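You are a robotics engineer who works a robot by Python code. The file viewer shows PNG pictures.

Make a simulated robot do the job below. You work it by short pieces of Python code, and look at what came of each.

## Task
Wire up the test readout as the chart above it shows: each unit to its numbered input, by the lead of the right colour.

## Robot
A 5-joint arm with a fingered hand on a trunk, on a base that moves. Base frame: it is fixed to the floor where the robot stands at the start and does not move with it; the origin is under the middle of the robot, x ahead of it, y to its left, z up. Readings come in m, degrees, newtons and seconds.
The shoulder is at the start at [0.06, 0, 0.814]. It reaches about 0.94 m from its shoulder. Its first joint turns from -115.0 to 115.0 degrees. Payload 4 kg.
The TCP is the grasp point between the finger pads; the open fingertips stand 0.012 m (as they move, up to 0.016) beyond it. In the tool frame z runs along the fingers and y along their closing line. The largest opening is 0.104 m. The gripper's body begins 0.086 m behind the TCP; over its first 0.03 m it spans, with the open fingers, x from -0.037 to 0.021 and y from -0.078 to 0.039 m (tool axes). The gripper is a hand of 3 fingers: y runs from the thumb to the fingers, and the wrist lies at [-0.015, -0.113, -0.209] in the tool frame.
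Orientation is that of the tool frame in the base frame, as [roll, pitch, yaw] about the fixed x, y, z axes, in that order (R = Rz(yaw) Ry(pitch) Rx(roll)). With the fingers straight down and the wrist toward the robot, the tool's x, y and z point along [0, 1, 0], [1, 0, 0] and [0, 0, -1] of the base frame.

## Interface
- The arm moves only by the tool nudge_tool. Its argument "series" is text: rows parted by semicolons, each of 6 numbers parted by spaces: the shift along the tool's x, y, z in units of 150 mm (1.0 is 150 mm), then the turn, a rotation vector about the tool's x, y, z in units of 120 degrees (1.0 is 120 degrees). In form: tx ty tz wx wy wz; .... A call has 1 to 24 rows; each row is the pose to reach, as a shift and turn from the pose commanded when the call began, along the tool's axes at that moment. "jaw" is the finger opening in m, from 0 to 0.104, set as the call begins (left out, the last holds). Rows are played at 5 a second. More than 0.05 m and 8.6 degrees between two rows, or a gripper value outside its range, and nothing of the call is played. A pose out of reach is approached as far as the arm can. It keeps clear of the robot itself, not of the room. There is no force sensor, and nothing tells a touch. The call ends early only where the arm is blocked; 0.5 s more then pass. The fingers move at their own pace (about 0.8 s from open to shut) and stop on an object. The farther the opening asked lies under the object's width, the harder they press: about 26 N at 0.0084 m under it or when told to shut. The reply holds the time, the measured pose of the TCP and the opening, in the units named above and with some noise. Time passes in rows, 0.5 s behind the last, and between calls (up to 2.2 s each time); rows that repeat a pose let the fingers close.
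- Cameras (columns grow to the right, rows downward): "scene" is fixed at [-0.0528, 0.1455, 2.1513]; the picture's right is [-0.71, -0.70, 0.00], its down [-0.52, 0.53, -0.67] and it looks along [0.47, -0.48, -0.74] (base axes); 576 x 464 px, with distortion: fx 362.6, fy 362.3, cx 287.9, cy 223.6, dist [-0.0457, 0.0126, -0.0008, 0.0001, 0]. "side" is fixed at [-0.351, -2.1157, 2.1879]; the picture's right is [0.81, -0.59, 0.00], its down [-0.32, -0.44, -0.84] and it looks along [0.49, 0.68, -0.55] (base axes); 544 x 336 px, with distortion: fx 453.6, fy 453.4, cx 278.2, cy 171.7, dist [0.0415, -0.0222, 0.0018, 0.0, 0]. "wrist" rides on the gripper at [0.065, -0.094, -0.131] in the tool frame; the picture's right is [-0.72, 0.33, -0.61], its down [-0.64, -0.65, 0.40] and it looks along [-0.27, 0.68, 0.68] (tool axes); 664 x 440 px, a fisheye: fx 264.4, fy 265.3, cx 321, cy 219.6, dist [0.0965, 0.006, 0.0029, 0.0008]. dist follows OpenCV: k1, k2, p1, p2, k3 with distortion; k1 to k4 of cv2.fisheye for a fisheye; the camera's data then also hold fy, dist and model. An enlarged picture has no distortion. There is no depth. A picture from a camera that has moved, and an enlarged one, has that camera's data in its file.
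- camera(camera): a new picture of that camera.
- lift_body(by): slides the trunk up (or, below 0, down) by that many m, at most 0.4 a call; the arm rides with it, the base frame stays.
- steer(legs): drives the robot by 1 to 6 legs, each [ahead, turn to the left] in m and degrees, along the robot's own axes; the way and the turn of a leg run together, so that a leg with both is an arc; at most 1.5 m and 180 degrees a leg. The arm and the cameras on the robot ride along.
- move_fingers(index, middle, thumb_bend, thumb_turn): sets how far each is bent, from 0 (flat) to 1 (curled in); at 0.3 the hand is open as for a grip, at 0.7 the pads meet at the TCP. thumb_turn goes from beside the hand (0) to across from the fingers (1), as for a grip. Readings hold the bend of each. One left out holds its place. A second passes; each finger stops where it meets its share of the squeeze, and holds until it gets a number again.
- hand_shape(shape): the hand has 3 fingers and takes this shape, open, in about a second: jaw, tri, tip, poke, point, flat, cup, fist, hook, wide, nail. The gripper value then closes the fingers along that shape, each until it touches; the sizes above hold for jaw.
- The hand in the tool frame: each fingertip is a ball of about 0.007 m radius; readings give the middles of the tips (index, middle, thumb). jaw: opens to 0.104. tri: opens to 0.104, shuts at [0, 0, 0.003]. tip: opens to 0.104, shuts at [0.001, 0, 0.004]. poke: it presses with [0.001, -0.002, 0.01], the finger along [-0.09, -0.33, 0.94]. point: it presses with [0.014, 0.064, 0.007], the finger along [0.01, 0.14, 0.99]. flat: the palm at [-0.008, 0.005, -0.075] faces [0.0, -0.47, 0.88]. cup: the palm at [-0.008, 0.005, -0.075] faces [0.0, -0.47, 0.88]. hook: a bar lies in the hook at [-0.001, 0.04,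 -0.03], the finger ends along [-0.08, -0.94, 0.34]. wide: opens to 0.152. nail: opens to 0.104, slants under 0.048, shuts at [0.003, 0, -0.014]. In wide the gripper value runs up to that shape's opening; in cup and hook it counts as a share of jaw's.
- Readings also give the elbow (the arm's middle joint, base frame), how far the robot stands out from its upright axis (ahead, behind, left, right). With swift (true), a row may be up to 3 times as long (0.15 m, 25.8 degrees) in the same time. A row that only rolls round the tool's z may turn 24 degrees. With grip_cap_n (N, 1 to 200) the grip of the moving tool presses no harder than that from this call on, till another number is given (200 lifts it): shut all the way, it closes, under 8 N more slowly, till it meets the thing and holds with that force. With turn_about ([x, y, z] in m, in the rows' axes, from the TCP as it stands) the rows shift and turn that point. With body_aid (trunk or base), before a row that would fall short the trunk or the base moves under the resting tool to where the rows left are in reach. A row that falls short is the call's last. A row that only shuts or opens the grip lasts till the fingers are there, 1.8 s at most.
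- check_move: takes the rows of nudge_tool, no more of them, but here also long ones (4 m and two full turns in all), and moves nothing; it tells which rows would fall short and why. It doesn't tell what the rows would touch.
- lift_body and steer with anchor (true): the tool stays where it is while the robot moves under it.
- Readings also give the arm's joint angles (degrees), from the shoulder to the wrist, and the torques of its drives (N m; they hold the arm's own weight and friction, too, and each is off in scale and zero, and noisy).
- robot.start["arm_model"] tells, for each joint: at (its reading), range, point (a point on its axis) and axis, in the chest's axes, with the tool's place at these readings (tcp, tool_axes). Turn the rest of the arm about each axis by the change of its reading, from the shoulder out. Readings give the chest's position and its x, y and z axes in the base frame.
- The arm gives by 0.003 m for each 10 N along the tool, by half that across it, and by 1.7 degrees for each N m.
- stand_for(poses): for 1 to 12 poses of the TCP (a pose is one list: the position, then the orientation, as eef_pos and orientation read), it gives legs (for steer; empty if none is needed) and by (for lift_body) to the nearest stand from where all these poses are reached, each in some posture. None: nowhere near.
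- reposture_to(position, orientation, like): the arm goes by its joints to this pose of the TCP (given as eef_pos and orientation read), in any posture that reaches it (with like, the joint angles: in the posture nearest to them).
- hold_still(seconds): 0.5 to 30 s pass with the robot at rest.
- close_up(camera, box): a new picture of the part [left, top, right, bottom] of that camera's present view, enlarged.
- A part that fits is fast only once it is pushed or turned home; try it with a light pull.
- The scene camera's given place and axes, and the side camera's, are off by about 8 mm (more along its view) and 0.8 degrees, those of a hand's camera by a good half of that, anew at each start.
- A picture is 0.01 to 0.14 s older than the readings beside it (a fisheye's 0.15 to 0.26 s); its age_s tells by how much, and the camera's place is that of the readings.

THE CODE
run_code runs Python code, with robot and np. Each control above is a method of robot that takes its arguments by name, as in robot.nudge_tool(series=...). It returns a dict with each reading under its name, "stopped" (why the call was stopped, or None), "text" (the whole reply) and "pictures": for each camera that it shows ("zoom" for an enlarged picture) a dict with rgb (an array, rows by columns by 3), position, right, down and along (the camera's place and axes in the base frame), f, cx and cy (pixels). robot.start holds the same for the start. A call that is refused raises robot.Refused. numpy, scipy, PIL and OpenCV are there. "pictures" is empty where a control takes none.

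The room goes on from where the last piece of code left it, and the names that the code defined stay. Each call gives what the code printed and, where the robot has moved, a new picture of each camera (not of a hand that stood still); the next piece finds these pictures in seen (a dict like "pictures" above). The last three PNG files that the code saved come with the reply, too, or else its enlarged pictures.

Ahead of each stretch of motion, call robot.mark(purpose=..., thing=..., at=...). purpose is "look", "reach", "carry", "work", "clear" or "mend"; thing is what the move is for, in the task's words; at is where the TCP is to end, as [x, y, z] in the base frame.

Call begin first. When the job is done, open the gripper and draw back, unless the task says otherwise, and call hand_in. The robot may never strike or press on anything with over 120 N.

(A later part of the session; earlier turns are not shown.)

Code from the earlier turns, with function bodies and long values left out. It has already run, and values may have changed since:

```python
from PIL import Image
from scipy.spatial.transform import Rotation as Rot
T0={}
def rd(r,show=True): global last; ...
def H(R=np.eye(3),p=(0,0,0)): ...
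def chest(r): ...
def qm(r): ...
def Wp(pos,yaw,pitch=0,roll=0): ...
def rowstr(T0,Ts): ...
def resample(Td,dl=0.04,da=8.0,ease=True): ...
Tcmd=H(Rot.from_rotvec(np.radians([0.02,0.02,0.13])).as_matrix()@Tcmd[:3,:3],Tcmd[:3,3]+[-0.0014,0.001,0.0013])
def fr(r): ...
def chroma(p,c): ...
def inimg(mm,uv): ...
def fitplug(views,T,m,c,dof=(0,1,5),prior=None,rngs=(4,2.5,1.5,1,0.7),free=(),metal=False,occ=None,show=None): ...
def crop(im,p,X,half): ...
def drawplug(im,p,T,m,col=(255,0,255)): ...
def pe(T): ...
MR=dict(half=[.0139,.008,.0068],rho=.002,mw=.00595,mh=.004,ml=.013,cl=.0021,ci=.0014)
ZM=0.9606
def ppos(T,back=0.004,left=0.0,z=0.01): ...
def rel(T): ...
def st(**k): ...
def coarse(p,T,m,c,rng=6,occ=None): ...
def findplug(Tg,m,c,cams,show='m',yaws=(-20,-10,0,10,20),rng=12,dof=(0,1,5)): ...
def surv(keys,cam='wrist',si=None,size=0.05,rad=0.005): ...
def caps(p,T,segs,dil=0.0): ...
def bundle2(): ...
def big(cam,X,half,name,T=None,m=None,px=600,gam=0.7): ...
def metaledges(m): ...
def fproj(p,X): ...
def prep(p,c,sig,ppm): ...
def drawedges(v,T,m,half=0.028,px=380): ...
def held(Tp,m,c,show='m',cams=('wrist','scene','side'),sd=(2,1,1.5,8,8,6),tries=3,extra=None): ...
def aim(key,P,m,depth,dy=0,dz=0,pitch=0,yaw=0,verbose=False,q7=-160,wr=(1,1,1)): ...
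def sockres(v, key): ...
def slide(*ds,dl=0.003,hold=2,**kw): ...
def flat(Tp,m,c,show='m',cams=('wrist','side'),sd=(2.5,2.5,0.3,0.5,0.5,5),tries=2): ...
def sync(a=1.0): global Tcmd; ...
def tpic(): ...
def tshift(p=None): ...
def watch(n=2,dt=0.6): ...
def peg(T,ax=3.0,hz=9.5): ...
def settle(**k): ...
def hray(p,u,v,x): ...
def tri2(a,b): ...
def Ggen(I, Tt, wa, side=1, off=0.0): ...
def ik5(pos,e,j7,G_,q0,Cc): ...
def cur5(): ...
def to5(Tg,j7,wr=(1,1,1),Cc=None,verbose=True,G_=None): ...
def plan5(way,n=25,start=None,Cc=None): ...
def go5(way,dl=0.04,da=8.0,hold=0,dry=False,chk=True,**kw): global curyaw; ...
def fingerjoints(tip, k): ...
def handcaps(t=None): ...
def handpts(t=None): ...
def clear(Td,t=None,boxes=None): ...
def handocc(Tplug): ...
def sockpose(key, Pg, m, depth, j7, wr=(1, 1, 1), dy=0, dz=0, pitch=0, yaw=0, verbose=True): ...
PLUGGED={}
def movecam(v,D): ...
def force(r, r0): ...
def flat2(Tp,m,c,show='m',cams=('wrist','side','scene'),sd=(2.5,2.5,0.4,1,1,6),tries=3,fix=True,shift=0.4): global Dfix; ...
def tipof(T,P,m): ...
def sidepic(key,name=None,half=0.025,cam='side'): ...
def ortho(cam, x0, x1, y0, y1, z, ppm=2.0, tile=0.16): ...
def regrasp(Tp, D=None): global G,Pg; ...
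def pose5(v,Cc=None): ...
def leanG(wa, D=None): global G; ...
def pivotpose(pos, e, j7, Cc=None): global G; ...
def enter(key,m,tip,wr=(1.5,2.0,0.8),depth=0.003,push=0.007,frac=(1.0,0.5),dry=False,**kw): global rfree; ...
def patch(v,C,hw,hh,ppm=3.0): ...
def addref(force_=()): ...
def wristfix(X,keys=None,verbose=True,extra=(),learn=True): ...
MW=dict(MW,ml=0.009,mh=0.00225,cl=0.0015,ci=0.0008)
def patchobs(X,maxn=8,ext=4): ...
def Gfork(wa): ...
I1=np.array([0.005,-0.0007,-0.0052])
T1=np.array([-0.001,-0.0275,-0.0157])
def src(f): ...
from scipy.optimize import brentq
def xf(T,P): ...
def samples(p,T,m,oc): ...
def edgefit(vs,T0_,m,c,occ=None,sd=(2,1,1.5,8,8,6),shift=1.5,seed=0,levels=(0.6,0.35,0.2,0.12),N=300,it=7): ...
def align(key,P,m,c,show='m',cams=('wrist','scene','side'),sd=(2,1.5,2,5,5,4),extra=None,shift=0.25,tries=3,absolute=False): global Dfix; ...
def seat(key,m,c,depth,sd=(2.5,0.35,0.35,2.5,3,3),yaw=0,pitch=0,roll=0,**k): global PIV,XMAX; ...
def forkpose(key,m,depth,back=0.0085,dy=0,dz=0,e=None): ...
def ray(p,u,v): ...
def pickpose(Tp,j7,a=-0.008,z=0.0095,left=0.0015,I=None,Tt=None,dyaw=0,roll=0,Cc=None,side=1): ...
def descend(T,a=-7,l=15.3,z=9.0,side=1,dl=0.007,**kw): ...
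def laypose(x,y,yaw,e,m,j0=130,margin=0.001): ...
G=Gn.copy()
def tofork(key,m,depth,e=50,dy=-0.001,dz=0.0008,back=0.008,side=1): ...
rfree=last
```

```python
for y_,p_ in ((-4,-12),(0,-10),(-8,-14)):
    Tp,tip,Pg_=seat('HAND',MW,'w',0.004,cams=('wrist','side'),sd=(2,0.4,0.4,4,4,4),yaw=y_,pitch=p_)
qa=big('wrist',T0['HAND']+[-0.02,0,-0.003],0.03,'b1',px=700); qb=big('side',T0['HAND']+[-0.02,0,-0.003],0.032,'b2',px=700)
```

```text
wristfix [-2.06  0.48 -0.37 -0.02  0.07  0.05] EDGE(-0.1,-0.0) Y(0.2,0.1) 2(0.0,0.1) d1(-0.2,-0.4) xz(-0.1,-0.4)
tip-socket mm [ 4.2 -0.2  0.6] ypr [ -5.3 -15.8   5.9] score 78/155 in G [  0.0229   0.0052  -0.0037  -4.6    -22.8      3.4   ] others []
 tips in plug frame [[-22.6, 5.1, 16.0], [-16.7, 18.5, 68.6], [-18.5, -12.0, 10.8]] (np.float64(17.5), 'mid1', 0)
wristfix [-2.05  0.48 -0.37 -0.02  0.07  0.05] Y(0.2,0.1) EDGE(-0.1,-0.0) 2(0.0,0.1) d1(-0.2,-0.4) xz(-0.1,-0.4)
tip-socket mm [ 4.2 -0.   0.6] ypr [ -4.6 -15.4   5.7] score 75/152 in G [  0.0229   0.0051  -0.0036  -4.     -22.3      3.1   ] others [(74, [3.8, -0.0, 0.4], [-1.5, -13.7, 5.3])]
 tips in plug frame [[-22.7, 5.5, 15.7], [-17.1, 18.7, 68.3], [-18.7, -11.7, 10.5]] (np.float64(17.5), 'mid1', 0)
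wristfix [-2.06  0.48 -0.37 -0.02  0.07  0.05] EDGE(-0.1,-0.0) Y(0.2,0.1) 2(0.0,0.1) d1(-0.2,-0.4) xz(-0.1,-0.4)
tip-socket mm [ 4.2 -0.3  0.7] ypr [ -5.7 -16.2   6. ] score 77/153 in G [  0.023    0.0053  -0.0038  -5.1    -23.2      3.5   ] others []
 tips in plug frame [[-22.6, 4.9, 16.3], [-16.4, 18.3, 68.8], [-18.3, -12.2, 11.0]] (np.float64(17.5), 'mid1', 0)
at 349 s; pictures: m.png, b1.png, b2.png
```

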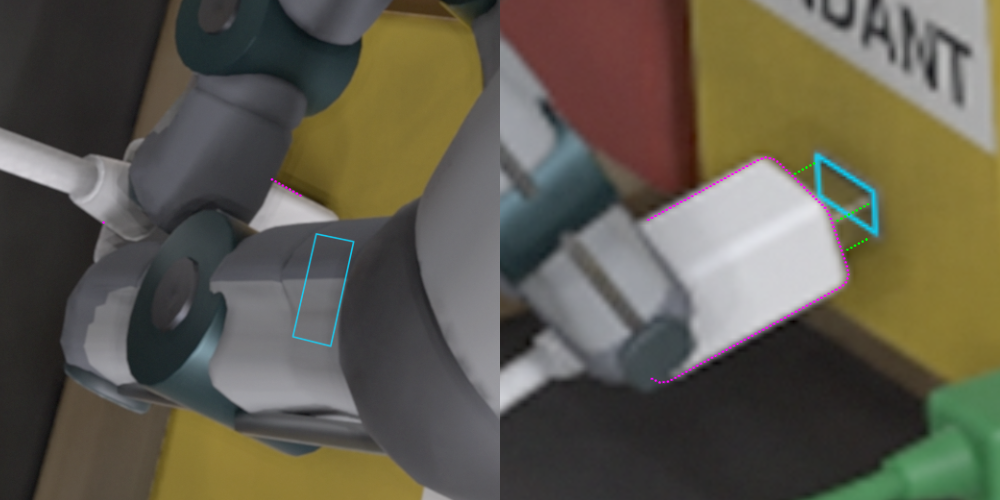

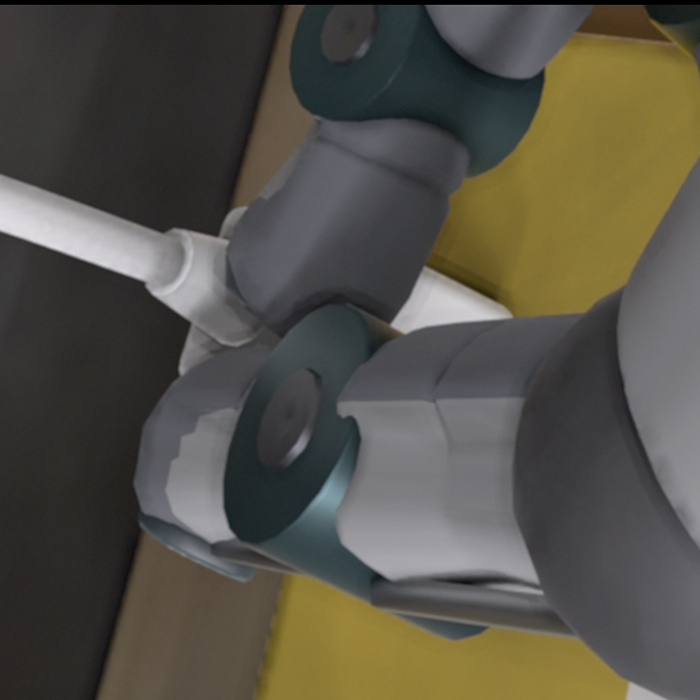

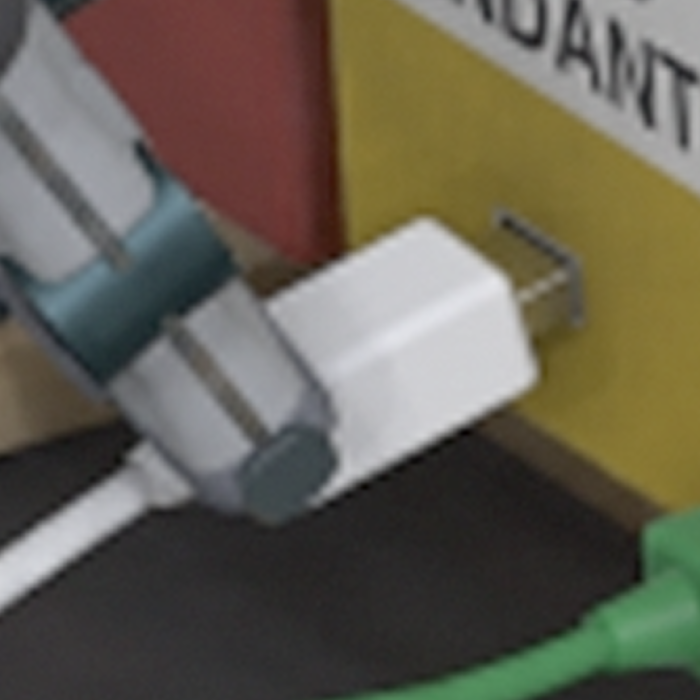

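```python
robot.mark(purpose='mend',thing='white plug sagging in the HAND socket',at=[0.859,0.052,1.021])
st(index=0.752,thumb_bend=0.46)
Tp,tip,Pg_=seat('HAND',MW,'w',0.004,cams=('wrist','side'),sd=(2,0.4,0.4,4,4,4),yaw=-3,pitch=-16,roll=3)
```

```text
350.3 [0.75, 1.0, 0.43, 1.0] 0.0271 [[4.8, -0.8, -6.2], [-9.6, 29.1, -51.1], [-2.9, -37.1, -25.5]] None
    [  1.88 -21.74  -9.18  -1.51  -0.09]
wristfix [-0.61  0.18 -0.28  0.05 -0.01 -0.03] Y(0.0,-0.0) d1(-0.2,-0.0) xz(0.1,-0.0)
tip-socket mm [3.7 0.1 0.8] ypr [ -3.1 -12.9   0.3] score 123/215 in G [  0.022    0.0033  -0.0011  -2.6    -19.7     -2.6   ] others []
 tips in plug frame [[-21.3, 7.1, 11.1], [-19.9, 14.9, 66.3], [-26.1, -34.3, 15.1]] (np.float64(19.2), 'mid1', 0)
at 350 s; pictures: scene, wrist, side, m.png
```

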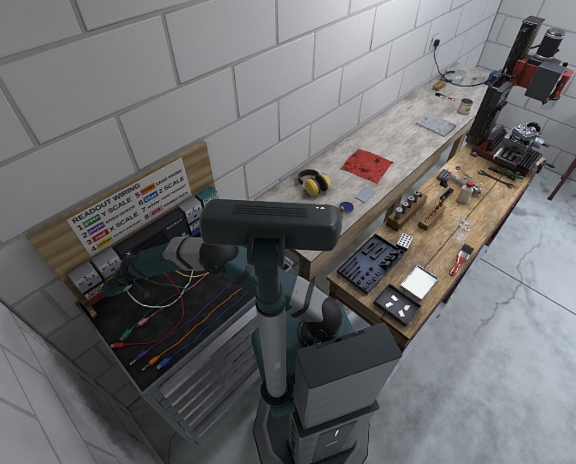

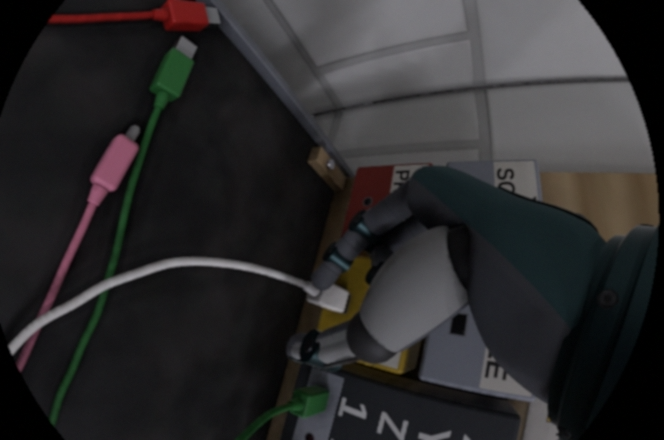

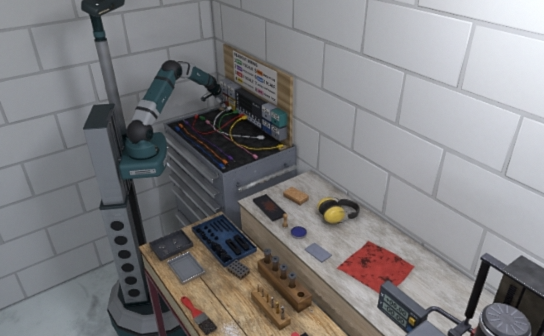

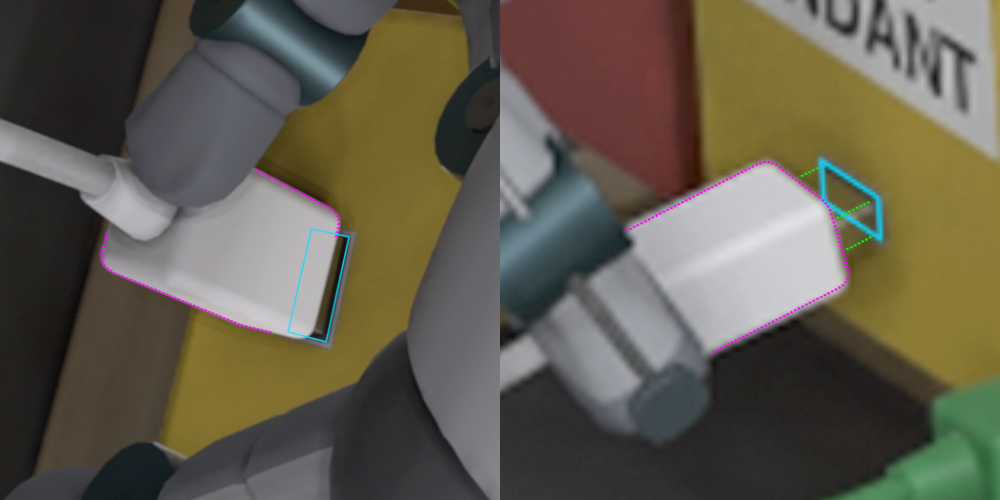

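```python
R_=Tp[:3,:3]
slide(R_@[0.001,0.0082,-0.001],R_@[0.0065,0,-0.0102],R_@[0,-0.0012,0],dl=0.004,hold=0,grip_cap_n=5)
st(thumb_bend=0.66)
Tp,tip,Pg_=seat('HAND',MW,'w',0.004,cams=('wrist','side'),sd=(2,0.4,0.4,4,4,4),yaw=-4,pitch=-13,roll=0)
```

```text
t 352.4 meas-cmd mm [-4.1  0.8 -0.8] deg [-0.1   0.08  0.22] q [-57.1  52.1  72.2  15.8 -47.3] tau [ 11.73 -24.03 -11.16  -3.07  -0.75] chest z 1.2133
353.6 [0.81, 1.0, 0.53, 1.0] 0.0107 [[5.1, -4.3, -21.2], [-9.6, 29.1, -51.1], [-2.6, -27.7, -17.2]] None
    [  4.84 -22.61 -10.21  -2.19  -0.34]
wristfix [-2.55  0.8  -0.34  0.12 -0.07  0.01] Y(0.1,0.1) d1(-0.4,-0.2) X1(-0.1,-0.1)
tip-socket mm [ 6.3 -0.1  0.9] ypr [  0.6 -12.5   2.5] score 52/117 in G [  0.016   -0.0012   0.0081   1.7    -19.      -0.9   ] others [(51, [6.2, -0.1, 0.8], [1.1, -12.1, 2.5])]
 tips in plug frame [[-24.8, 6.5, 11.8], [-16.6, 24.2, 54.6], [-21.0, -16.2, 2.0]] (np.float64(9.6), 'mid1', 0)
at 354 s; pictures: scene, wrist, side, m.png
```

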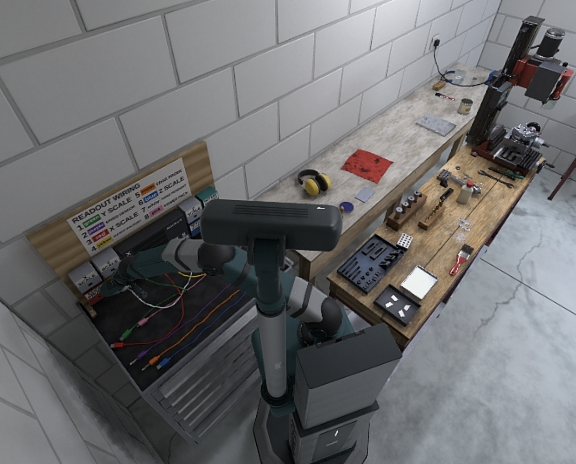

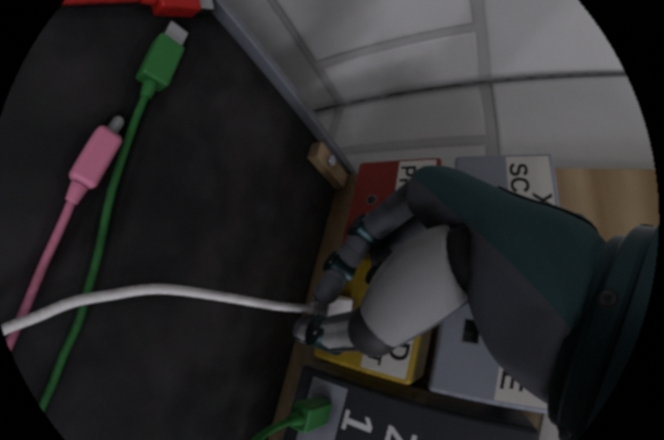

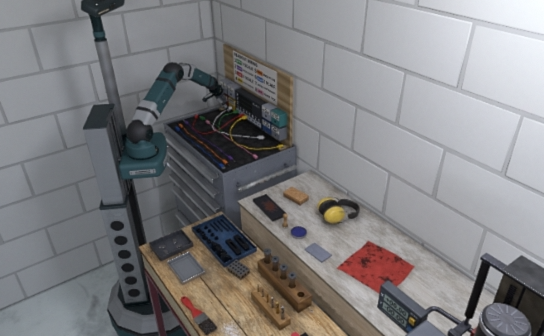

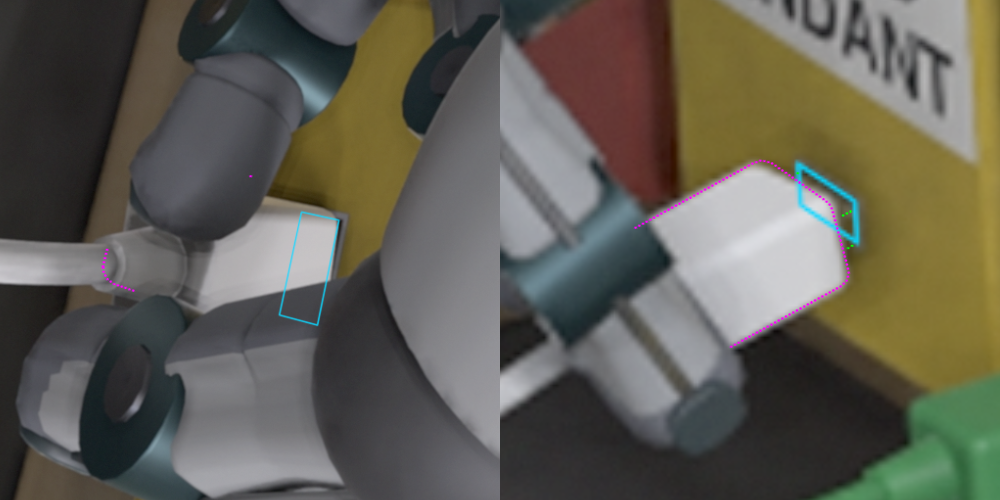

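```python
for y_,p_ in ((6,-8),(12,-4),(15,0)):
    Tp,tip,Pg_=seat('HAND',MW,'w',0.005,cams=('wrist','side'),sd=(2,0.4,0.4,4,4,4),yaw=y_,pitch=p_)
qa=big('wrist',T0['HAND']+[-0.02,0,-0.003],0.03,'b1',px=700); qb=big('side',T0['HAND']+[-0.02,0,-0.003],0.032,'b2',px=700)
```

```text
wristfix [-2.55  0.8  -0.35  0.12 -0.07  0.02] Y(0.1,0.1) d1(-0.4,-0.2) X1(-0.1,-0.1)
tip-socket mm [5.5 0.4 0.4] ypr [ 7.1 -8.3  3.3] score 57/111 in G [  0.0149  -0.0032   0.0093   8.1    -14.3     -0.8   ] others []
 tips in plug frame [[-23.8, 11.4, 8.1], [-17.0, 29.8, 50.9], [-21.7, -11.9, -0.6]] (np.float64(9.6), 'mid1', 0)
wristfix [-2.55  0.79 -0.35  0.12 -0.07  0.02] Y(0.1,0.1) d1(-0.4,-0.2) X1(-0.1,-0.1)
tip-socket mm [4.8 0.5 0.3] ypr [10.9 -6.7  2.8] score 58/113 in G [  0.0143  -0.0045   0.0097  11.8    -12.5     -1.7   ] others []
 tips in plug frame [[-22.5, 14.1, 6.7], [-15.9, 32.0, 49.8], [-21.6, -9.3, -2.0]] (np.float64(9.6), 'mid1', 0)
wristfix [-2.56  0.79 -0.35  0.12 -0.06  0.02] Y(0.1,0.1) d1(-0.4,-0.2) X1(-0.1,-0.1)
tip-socket mm [4.  0.6 0. ] ypr [15.4 -2.5  3.6] score 57/126 in G [ 0.0137 -0.0062  0.0112 16.     -7.9    -1.3   ] others []
 tips in plug frame [[-21.0, 17.4, 3.1], [-16.4, 35.7, 46.3], [-21.2, -6.2, -5.0]] (np.float64(9.6), 'mid1', 0)
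at 354 s; pictures: m.png, b1.png, b2.png
```

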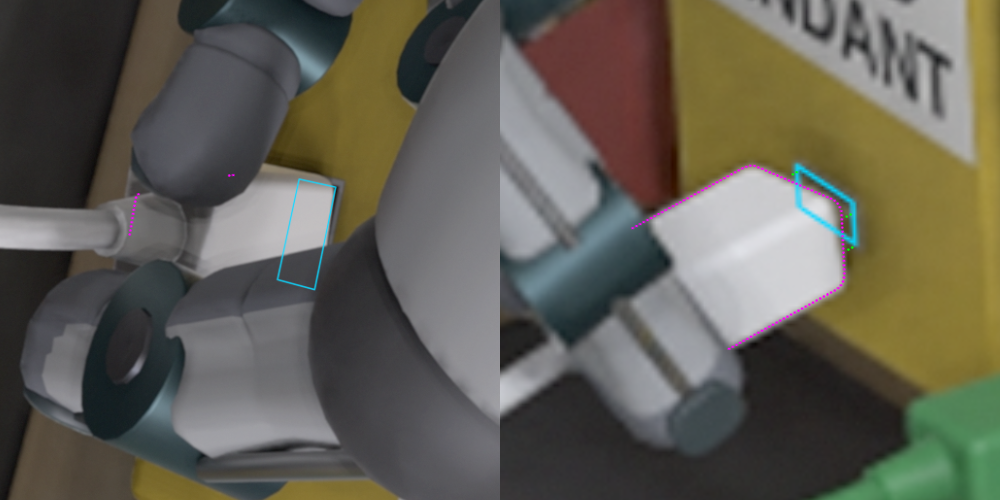

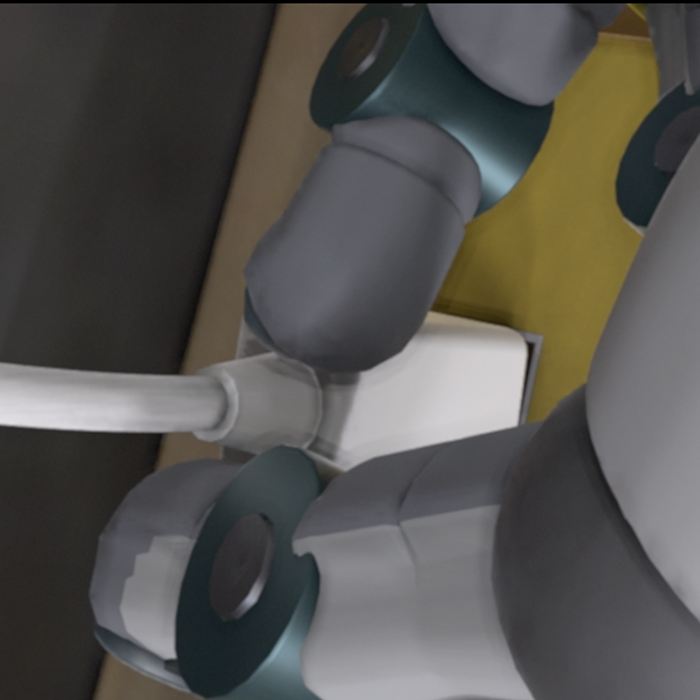

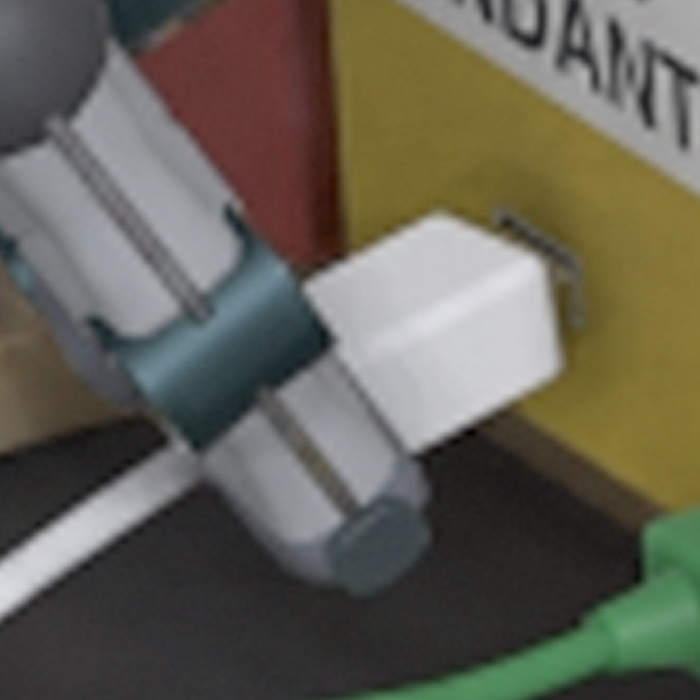

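```python
slide([-0.009,0,0.0005],dl=0.004,hold=0,grip_cap_n=12)
st(index=0.752,thumb_bend=0.49)
Tp,tip,Pg_=seat('HAND',MW,'w',0.005,cams=('wrist','side'),sd=(2,0.4,0.4,4,5,5),yaw=7,pitch=-8)
```

```text
t 355.4 meas-cmd mm [ 0.2  1.9 -0.8] deg [0.3  0.14 0.2 ] q [-57.4  51.1  74.2  14.7 -47. ] tau [ -1.44 -21.84  -7.45  -0.88   0.11] chest z 1.214
356.6 [0.75, 1.0, 0.54, 1.0] 0.0185 [[4.8, -1.7, -4.8], [-9.6, 29.1, -51.1], [-1.9, -30.4, -19.5]] None
    [ -0.31 -21.8   -7.22  -0.64   0.08]
wristfix [-1.27  1.01 -0.42  0.1  -0.02 -0.04] Y(0.1,-0.0) d1(-0.3,-0.0)
tip-socket mm [5.2 0.1 0.1] ypr [ 1.8 -5.8  2.1] score 84/174 in G [  0.0199  -0.006    0.0103   2.2    -12.4     -1.7   ] others []
 tips in plug frame [[-21.3, 18.5, -4.8], [-26.6, 28.9, 51.4], [-27.5, -13.7, -1.3]] (np.float64(16.8), 'mid1', 0)
at 357 s; pictures: scene, wrist, side, m.png
```

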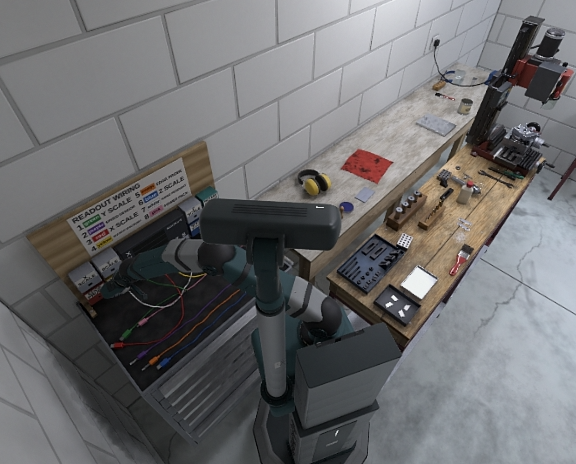

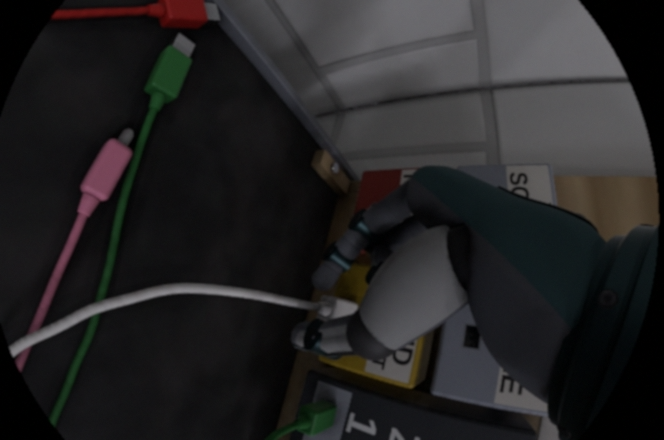

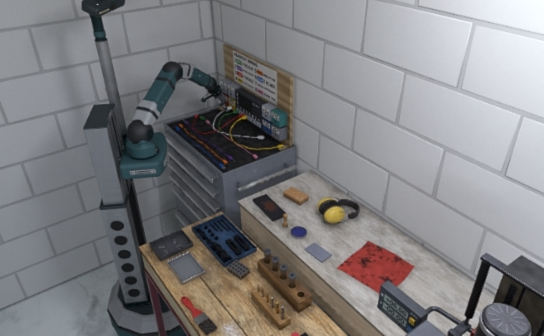

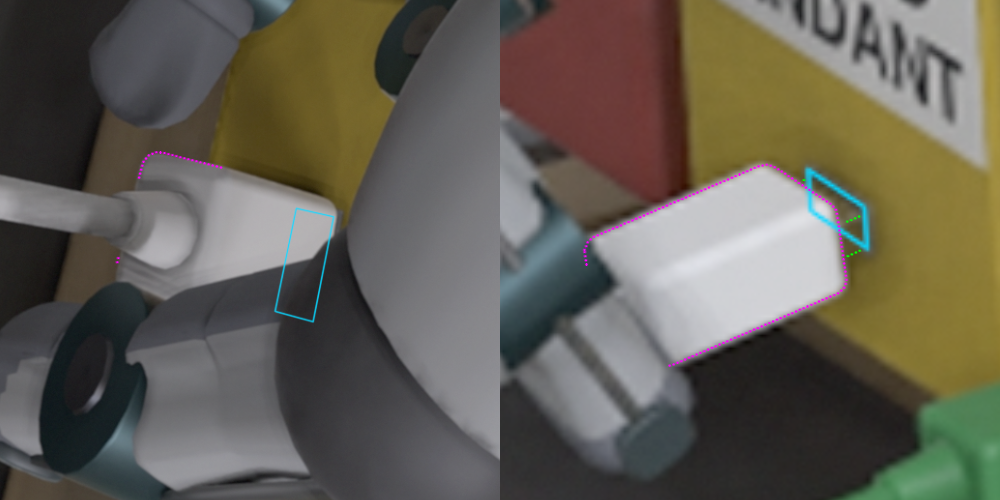

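```python
R_=Tp[:3,:3]
slide(R_@[-0.002,-0.003,0.0035],R_@[0,-0.007,0.0005],dl=0.004,hold=0,grip_cap_n=18)
st(index=0.76,thumb_bend=0.67); rfree=last
Tp,tip,Pg_=seat('HAND',MW,'w',0.005,cams=('wrist','side'),sd=(1.5,0.4,0.4,4,3,3),yaw=1,pitch=-5)
```

```text
t 357.9 meas-cmd mm [ 1.4  1.2 -1.3] deg [-0.1   0.08 -0.08] q [-56.8  49.7  76.1  14.  -47.5] tau [ -0.08 -21.15  -7.45  -0.58   0.07] chest z 1.214
359.2 [0.75, 1.0, 0.69, 1.0] 0.0012 [[5.2, 0.8, -4.0], [-9.6, 29.1, -51.1], [-0.3, -14.5, -5.7]] None
    [  0.28 -22.66  -8.52  -1.49  -0.01]
wristfix [-1.78  1.4   0.84  0.18 -0.07  0.04] Y(0.3,0.1) d1(-0.4,-0.0) xz(-0.2,-0.2) X1(-0.1,-0.2)
tip-socket mm [ 5.1 -0.   0.1] ypr [-0.3 -5.8  4.3] score 78/147 in G [  0.0235   0.0059   0.0058   0.1    -12.3      1.    ] others []
 tips in plug frame [[-24.2, 8.2, -0.1], [-30.3, 18.2, 55.6], [-22.3, -7.9, -1.9]] (np.float64(19.4), 'mid1', 0)
at 359 s; pictures: scene, wrist, side, m.png
```

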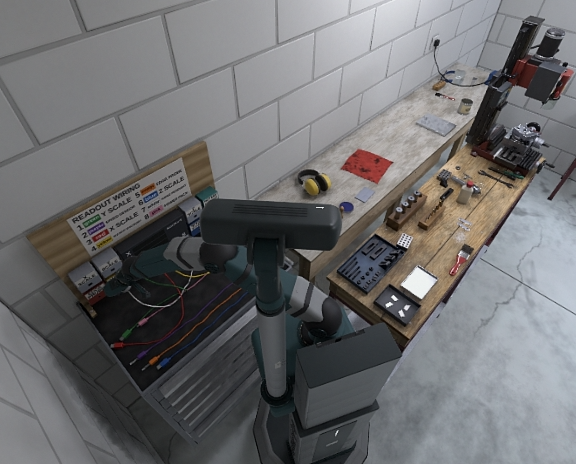

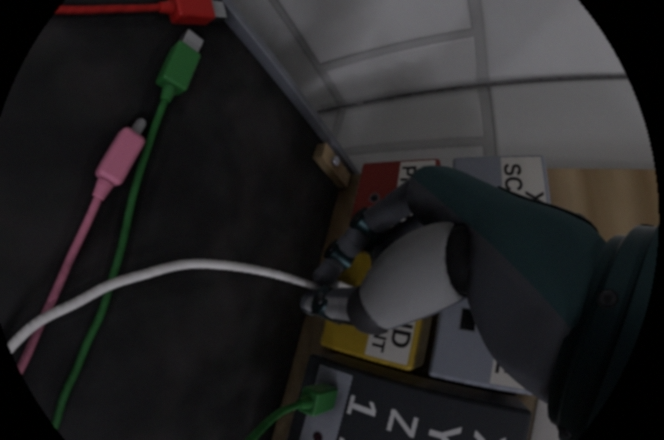

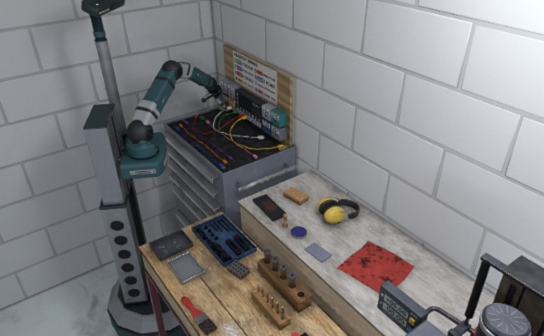

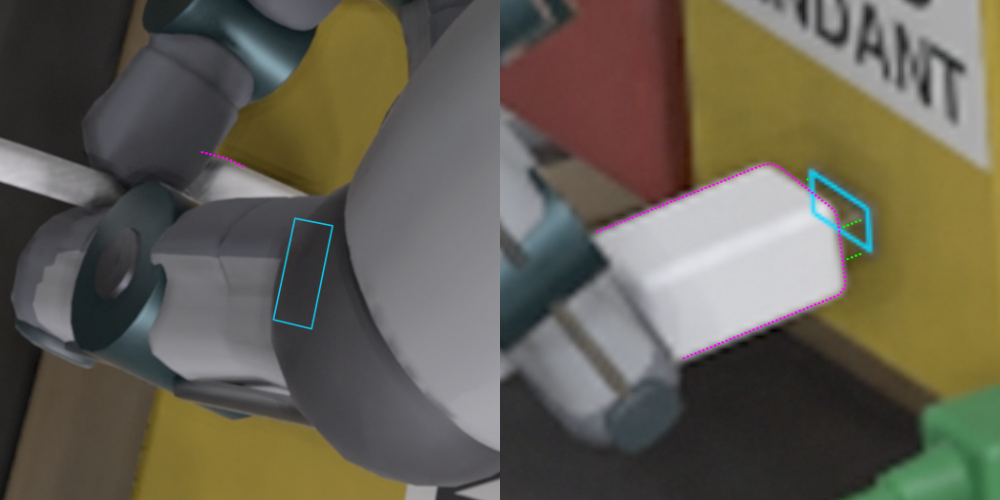

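```python
robot.mark(purpose='work',thing='white plug home in the HAND PENDANT',at=[0.864,0.047,1.031])
slide([0.003,0,0.0042],[0.0115,0,0],dl=0.003,hold=1); fr(last); print(force(last,rfree))
Tp,tip,Pg_=seat('HAND',MW,'w',0.008,cams=('wrist','side'))
```

```text
t 361.1 meas-cmd mm [-5.2  2.2 -0.5] deg [-0.1   0.08 -0.48] q [-56.4  51.   72.9  16.2 -47.4] tau [  7.53 -22.89 -11.65  -3.1   -0.62] chest z 1.2147
361.1 [0.75, 1.0, 0.66, 1.0] 0.0011 [[6.5, -2.0, -6.4], [-9.6, 29.1, -51.1], [1.1, -18.0, -8.0]] None
[-12.7   5.    1.1]
wristfix [-2.47  1.54 -0.56  0.07  0.03  0.21] Y(0.2,0.0) EDGE(-0.3,0.0) d1(-0.2,-0.1) xz(-0.0,-0.3) X1(0.3,0.0)
tip-socket mm [10.2 -0.1  0. ] ypr [-0.7 -1.3  1.4] score 66/125 in G [ 0.02    0.0045  0.0033 -0.3    -8.     -1.6   ] others []
 tips in plug frame [[-23.0, 6.7, 0.6], [-30.7, 16.7, 55.9], [-20.9, -9.9, -2.3]] (np.float64(9.5), 'mid1', 0)
at 361 s; pictures: scene, wrist, side, m.png
```

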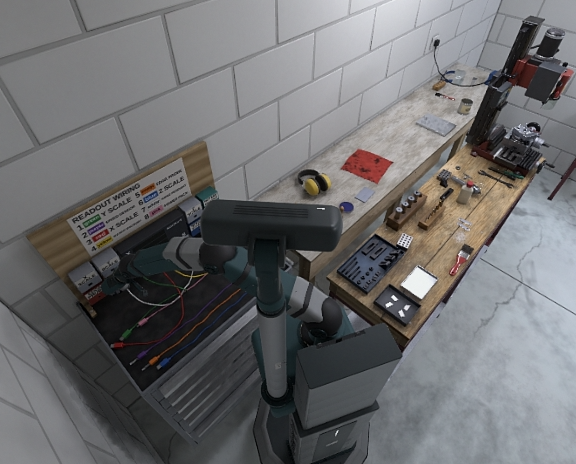

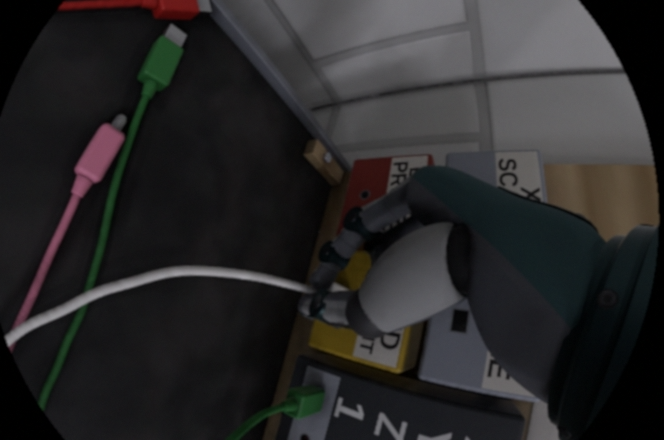

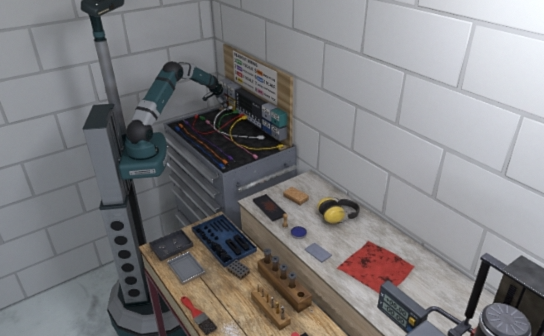

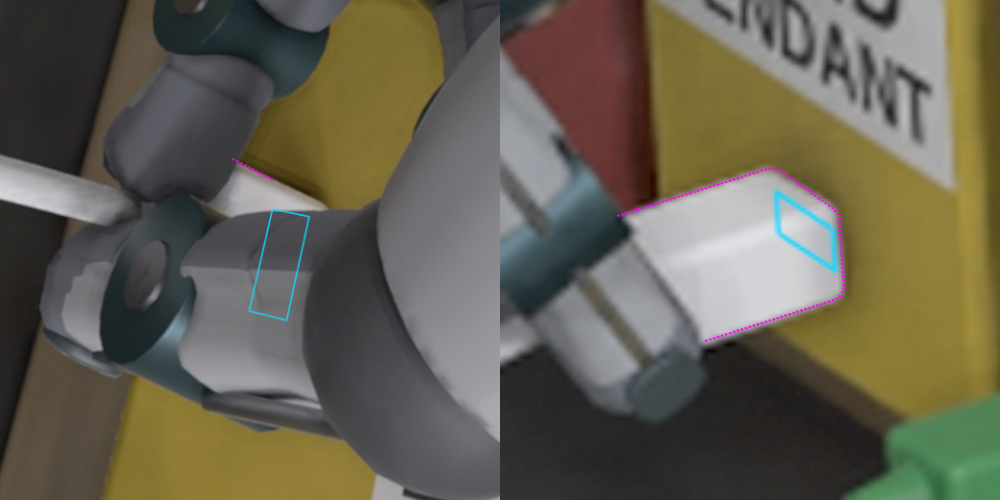

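```python
robot.mark(purpose='work',thing='light pull on the white plug in the HAND PENDANT',at=[0.853,0.047,1.031])
slide([-0.0105,0.0005,0],dl=0.003,hold=0); fr(last); print(force(last,rfree))
st(index=0.752,thumb_bend=0.46)
Tp,tip,Pg_=seat('HAND',MW,'w',0.0095,cams=('wrist','side'))
PLUGGED['HAND']='w'
im=ortho('side',0.5,0.95,-0.48,0.22,ZM+0.003,ppm=1.6); Image.fromarray(im).save('o1.png')
im=ortho('scene',0.5,0.95,-0.48,0.22,ZM+0.003,ppm=1.6); Image.fromarray(im).save('o2.png')
```

```text
t 362.3 meas-cmd mm [ 2.6 -0.1 -0.8] deg [ 0.23 -0.05 -0.3 ] q [-56.7  49.8  75.1  14.8 -47.3] tau [ -2.09 -20.6   -6.    -0.23   0.1 ] chest z 1.2142
362.3 [0.75, 1.0, 0.68, 1.0] 0.0018 [[6.5, -2.0, -6.4], [-9.6, 29.1, -51.1], [-2.1, -16.3, -6.6]] None
[ 6.1 -0.   1.2]
363.6 [0.75, 1.0, 0.43, 1.0] 0.0248 [[5.0, -1.5, -6.1], [-9.6, 29.1, -51.1], [-5.2, -35.9, -23.5]] None
    [  1.26 -21.53  -6.91  -0.57   0.01]
wristfix [-1.53  0.   -0.58  0.05 -0.01  0.15] Y(-0.2,-0.1) EDGE(-0.1,0.0) d1(0.0,0.1) xz(0.2,-0.0) X1(0.7,0.1)
tip-socket mm [ 9.4  0.7 -0. ] ypr [ 3.9 -0.9 -1.7] score 90/173 in G [ 0.0244  0.0036  0.0046  4.     -7.1    -5.5   ] others []
 tips in plug frame [[-25.4, 9.5, 0.9], [-34.5, 17.0, 56.0], [-32.6, -29.6, 2.9]] (np.float64(16.1), 'mid1', 0)
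at 364 s; pictures: scene, wrist, side, m.png, o1.png, o2.png
```

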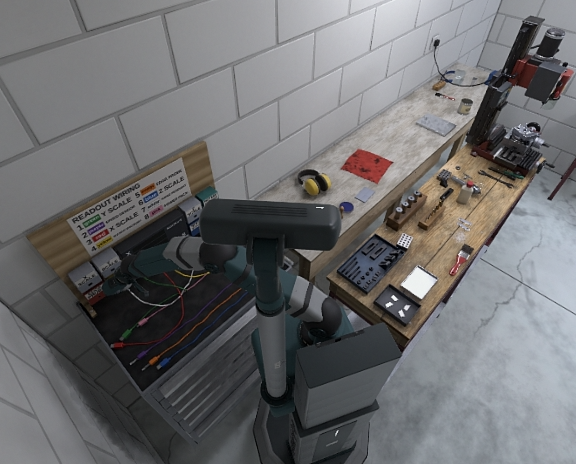

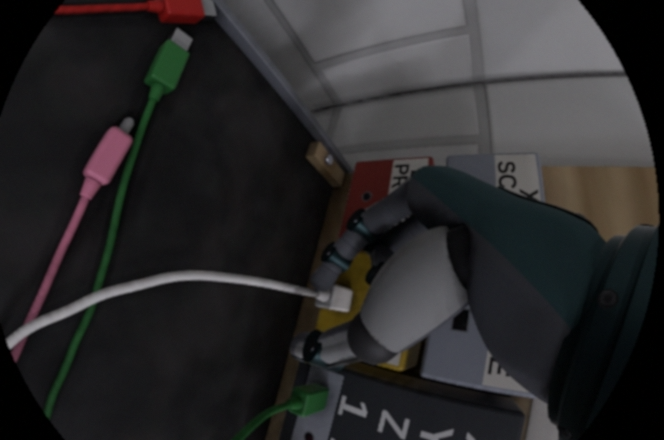

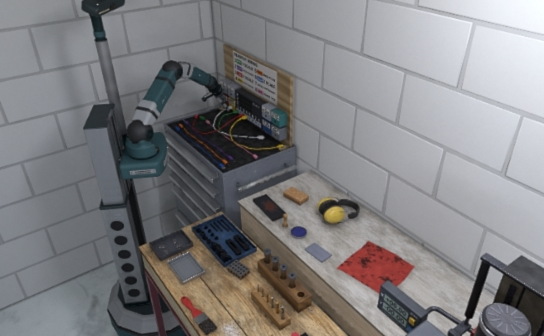

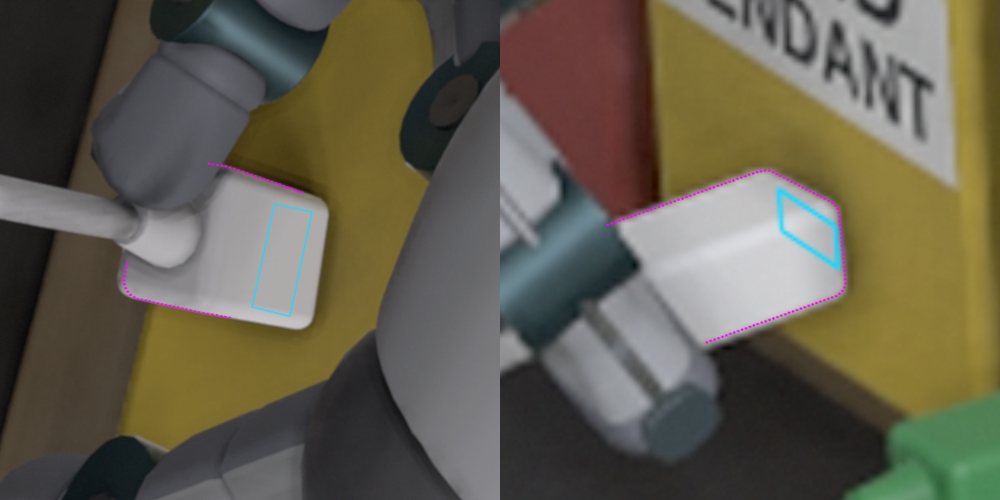

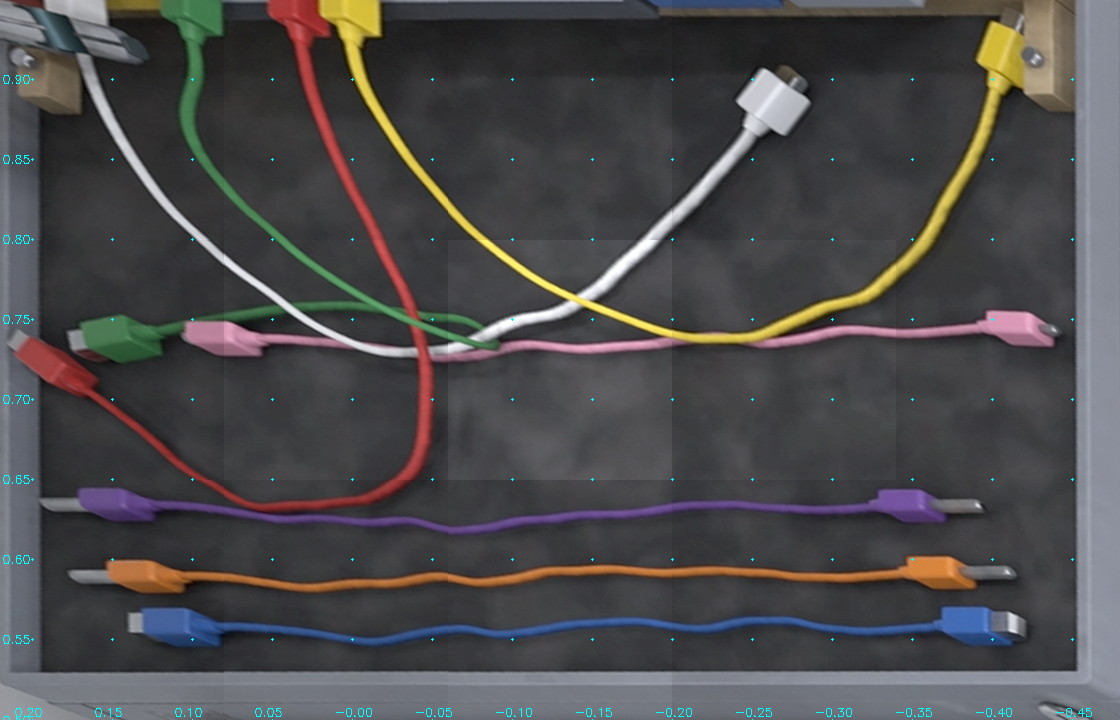

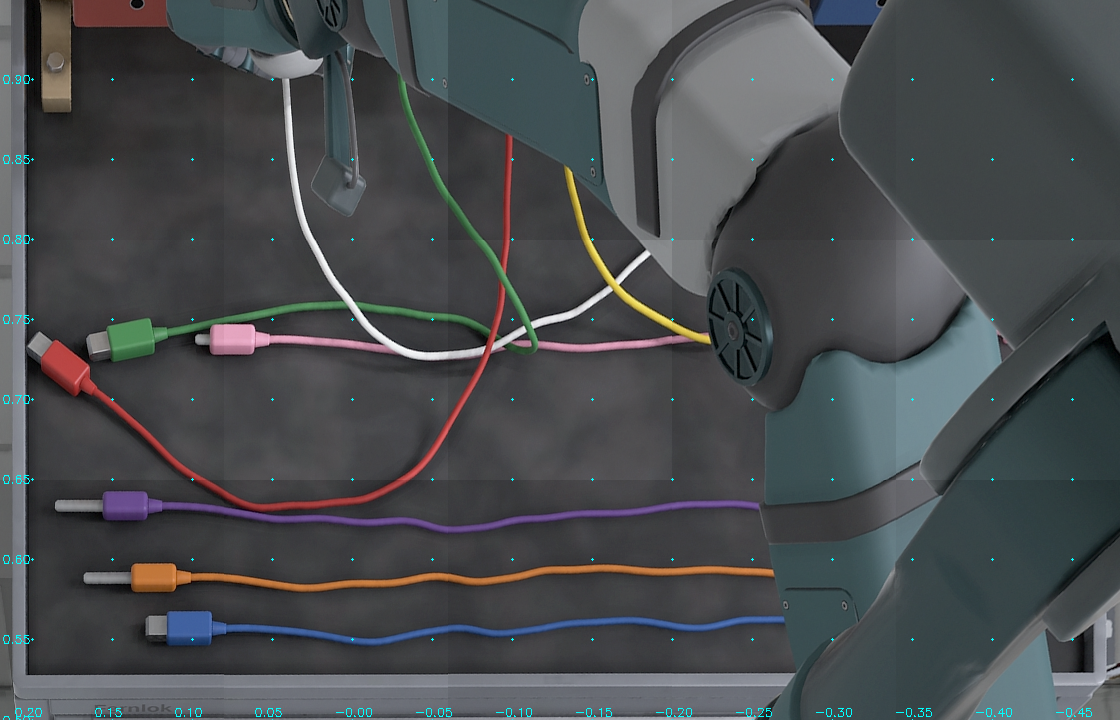

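```python
Tg=findplug(Wp([0.737,0.14,ZM+0.0068],100),MR,'g',('scene','side'))
Tr=findplug(Wp([0.72,0.182,ZM+0.0068],52),MR,'r',('scene','side'),show='m2')
Gsave=G.copy(); Cc=chest(last)
for e in (100,105,110,115,120):
    q,er=ik5(np.array([0.738,0.132,ZM+0.009]),e,-150,G,np.array([-60,60,50.]),Cc); print(e,np.round(q,1),round(er*1000,1))
Gg,vg=pickpose(Tg,-150,a=-0.009,z=0.009,left=0.0)
G=Gg; T=pose5(vg); print(clear([T])); print(robot.check_move(series=rowstr(Tcmd,[H(p=[0,0,0.02])@T]))['text'][:600])
G=Gsave
```

```text
found [  0.7348   0.1384   0.9674 101.6      0.       0.    ] err 0.06
found [ 0.7173  0.1788  0.9674 52.      0.      0.    ] err 0.08
100 [ -69.6   66.2   48.9   74.8 -150. ] 0.0
105 [ -69.6   72.7   36.3   85.9 -150. ] 0.0
110 [ -69.6   85.3   12.3  102.4 -150. ] 4.6
115 [ -69.7   85.6   12.3  107.1 -150. ] 24.2
120 [ -69.8   86.1   12.3  111.6 -150. ] 43.4
wa -0.15 residual 5.9 deg e,j7 [ 107.7 -136.4] q [ -70.3   85.6   12.3   99.8 -136.4] G [  0.7366   0.1295   0.9696 103.5      0.1     -5.5   ]
{'panel': (np.float64(114.1), 'wrist', 0), 'board': (np.float64(156.6), 'wrist', 0), 'mat': (np.float64(1.3), 'idxtip', 0), 'rimL': (np.float64(49.1), 'mid1', 0), 'footL': (np.float64(108.6), 'thumbtip', 0), 'wallL': (np.float64(134.4), 'wrist', 0)}
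would fall short: row 1 (row 1: the arm can't take that pose from this posture; short by 0.158 m and 110.0 degrees; another posture of the arm reaches the last pose; with body_aid the robot looks for a place from which the rows are in reach)
fingertips at the last pose, as now bent (base frame): [[0.724, 0.127, 0.988], [0.704, 0.152, 1.034], [0.761, 0.139, 0.996]]
at 364 s; pictures: scene, wrist, side, m.png, m2.png
```

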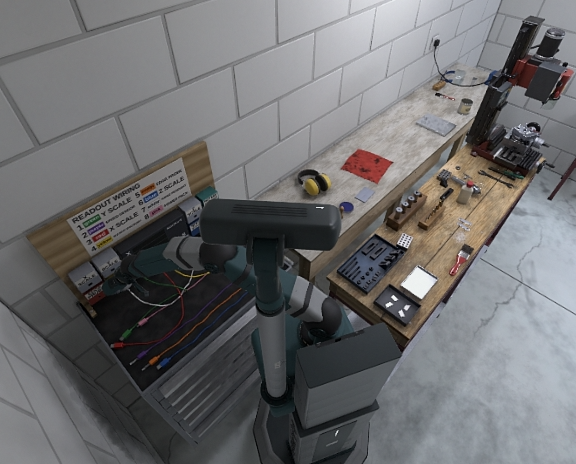

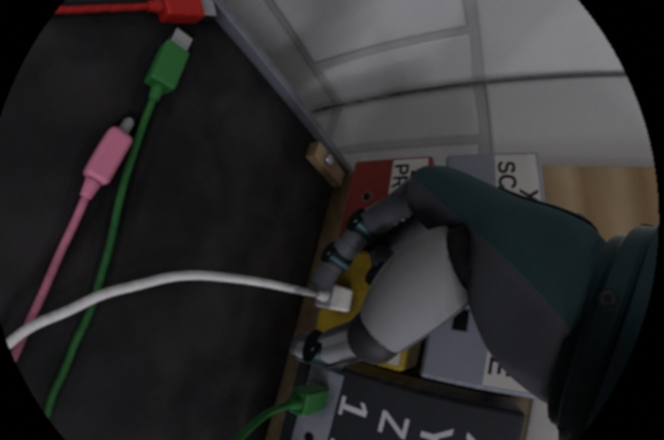

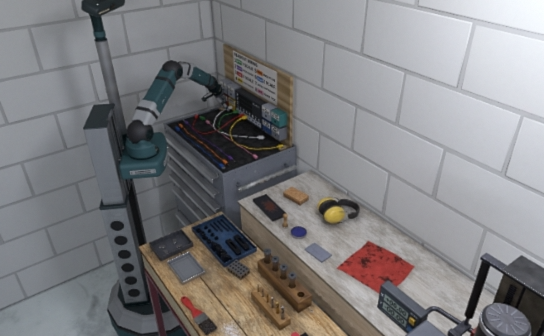

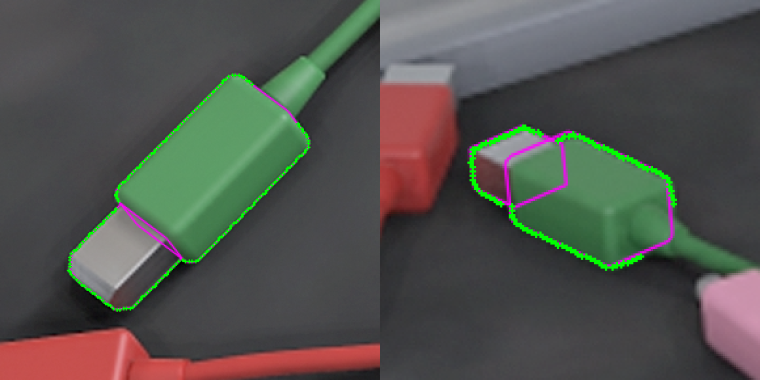

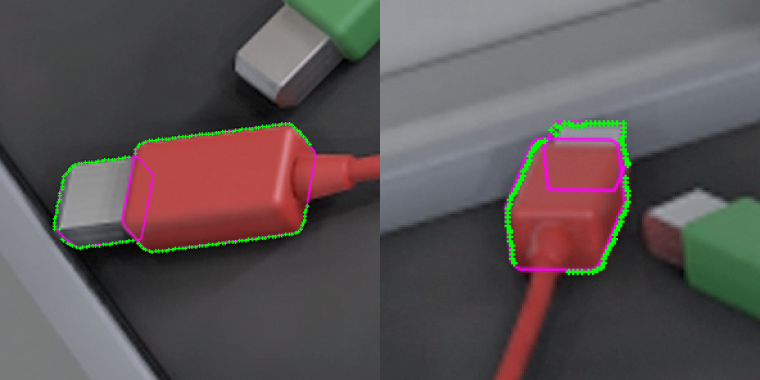

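```python
def pickpose_e(Tp,e,j7,a=-0.009,z=0.009,left=0.0,side=1,dyaw=0):
    global G
    pos=xf(Tp,[a,left*side,0])[0]; pos[2]=ZM+z; yaw=pe(Tp)[3]+dyaw; Gs=G; G=Ggen(I1,T1,0.0,side)
    def ly(j):
        l=(pose5([*pos,e,j])@G)[:3,1]; return (np.degrees(np.arctan2(-l[0],l[1]))-yaw+180)%360-180
    j=brentq(ly,j7-35,j7+35,xtol=0.05); v=np.r_[pos,e,j]; R=(pose5(v)@G)[:3,:3]; G_=G@H(Rot.from_rotvec([0,np.arctan2(R[2,0],R[2,2]),0]).as_matrix())
    G=G_; T=pose5(v); q,er=ik5(pos,e,j,G,qm(last),chest(last)); print(np.round(v,4),'G',pe(T@G),'q',np.round(q,1),'err',round(er*1000,1),{k:(float(c[0]),c[1]) for k,c in clear([T]).items() if c[0]<30}); G=Gs
    return G_,v
Gg,vg=pickpose_e(Tg,106,-135,a=-0.0095,z=0.0092)
G=Gg.copy(); c5=cur5()
way=[c5+[-0.014,0.002,0.03,2,-3],[0.775,0.095,1.06,78,-88],[0.742,0.126,1.015,101,-128],vg+[0,0,0.022,0,0]]
Td=go5(way,dry=True); Td[0]=Tcmd; Ts=resample(Td,0.04,8.0); print(len(Ts)); print(robot.check_move(series=rowstr(Tcmd,Ts[:24]))['text'][:400])
```

```text
[   0.7367    0.1291    0.9698  106.     -134.3358] G [  0.7367   0.1291   0.9698 101.6      0.      -7.3   ] q [ -70.3   78.3   26.6   91.2 -134.3] err 0.0 {'mat': (1.0, 'idx2')}
ok True worst mm 0.0 qmin [ -70.   46.   27.   15. -134.] qmax [-57.  76.  77.  93. -48.] end [  0.7367   0.1291   0.9918 101.6     -0.      -7.3   ]
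clear mm {'panel': (np.float64(15.0), 'mid1', 0), 'board': (np.float64(61.0), 'mid1', 0), 'mat': (np.float64(23.0), 'idx2', 99), 'rimL': (np.float64(53.8), 'mid1', 99), 'footL': (np.float64(99.6), 'idx1', 0), 'wallL': (np.float64(137.7), 'wrist', 99)}
16
every row is in reach
fingertips at the last pose, as now bent (base frame): [[0.724, 0.127, 0.99], [0.704, 0.152, 1.035], [0.762, 0.138, 0.999]]
at 364 s; pictures: scene, wrist, side
```

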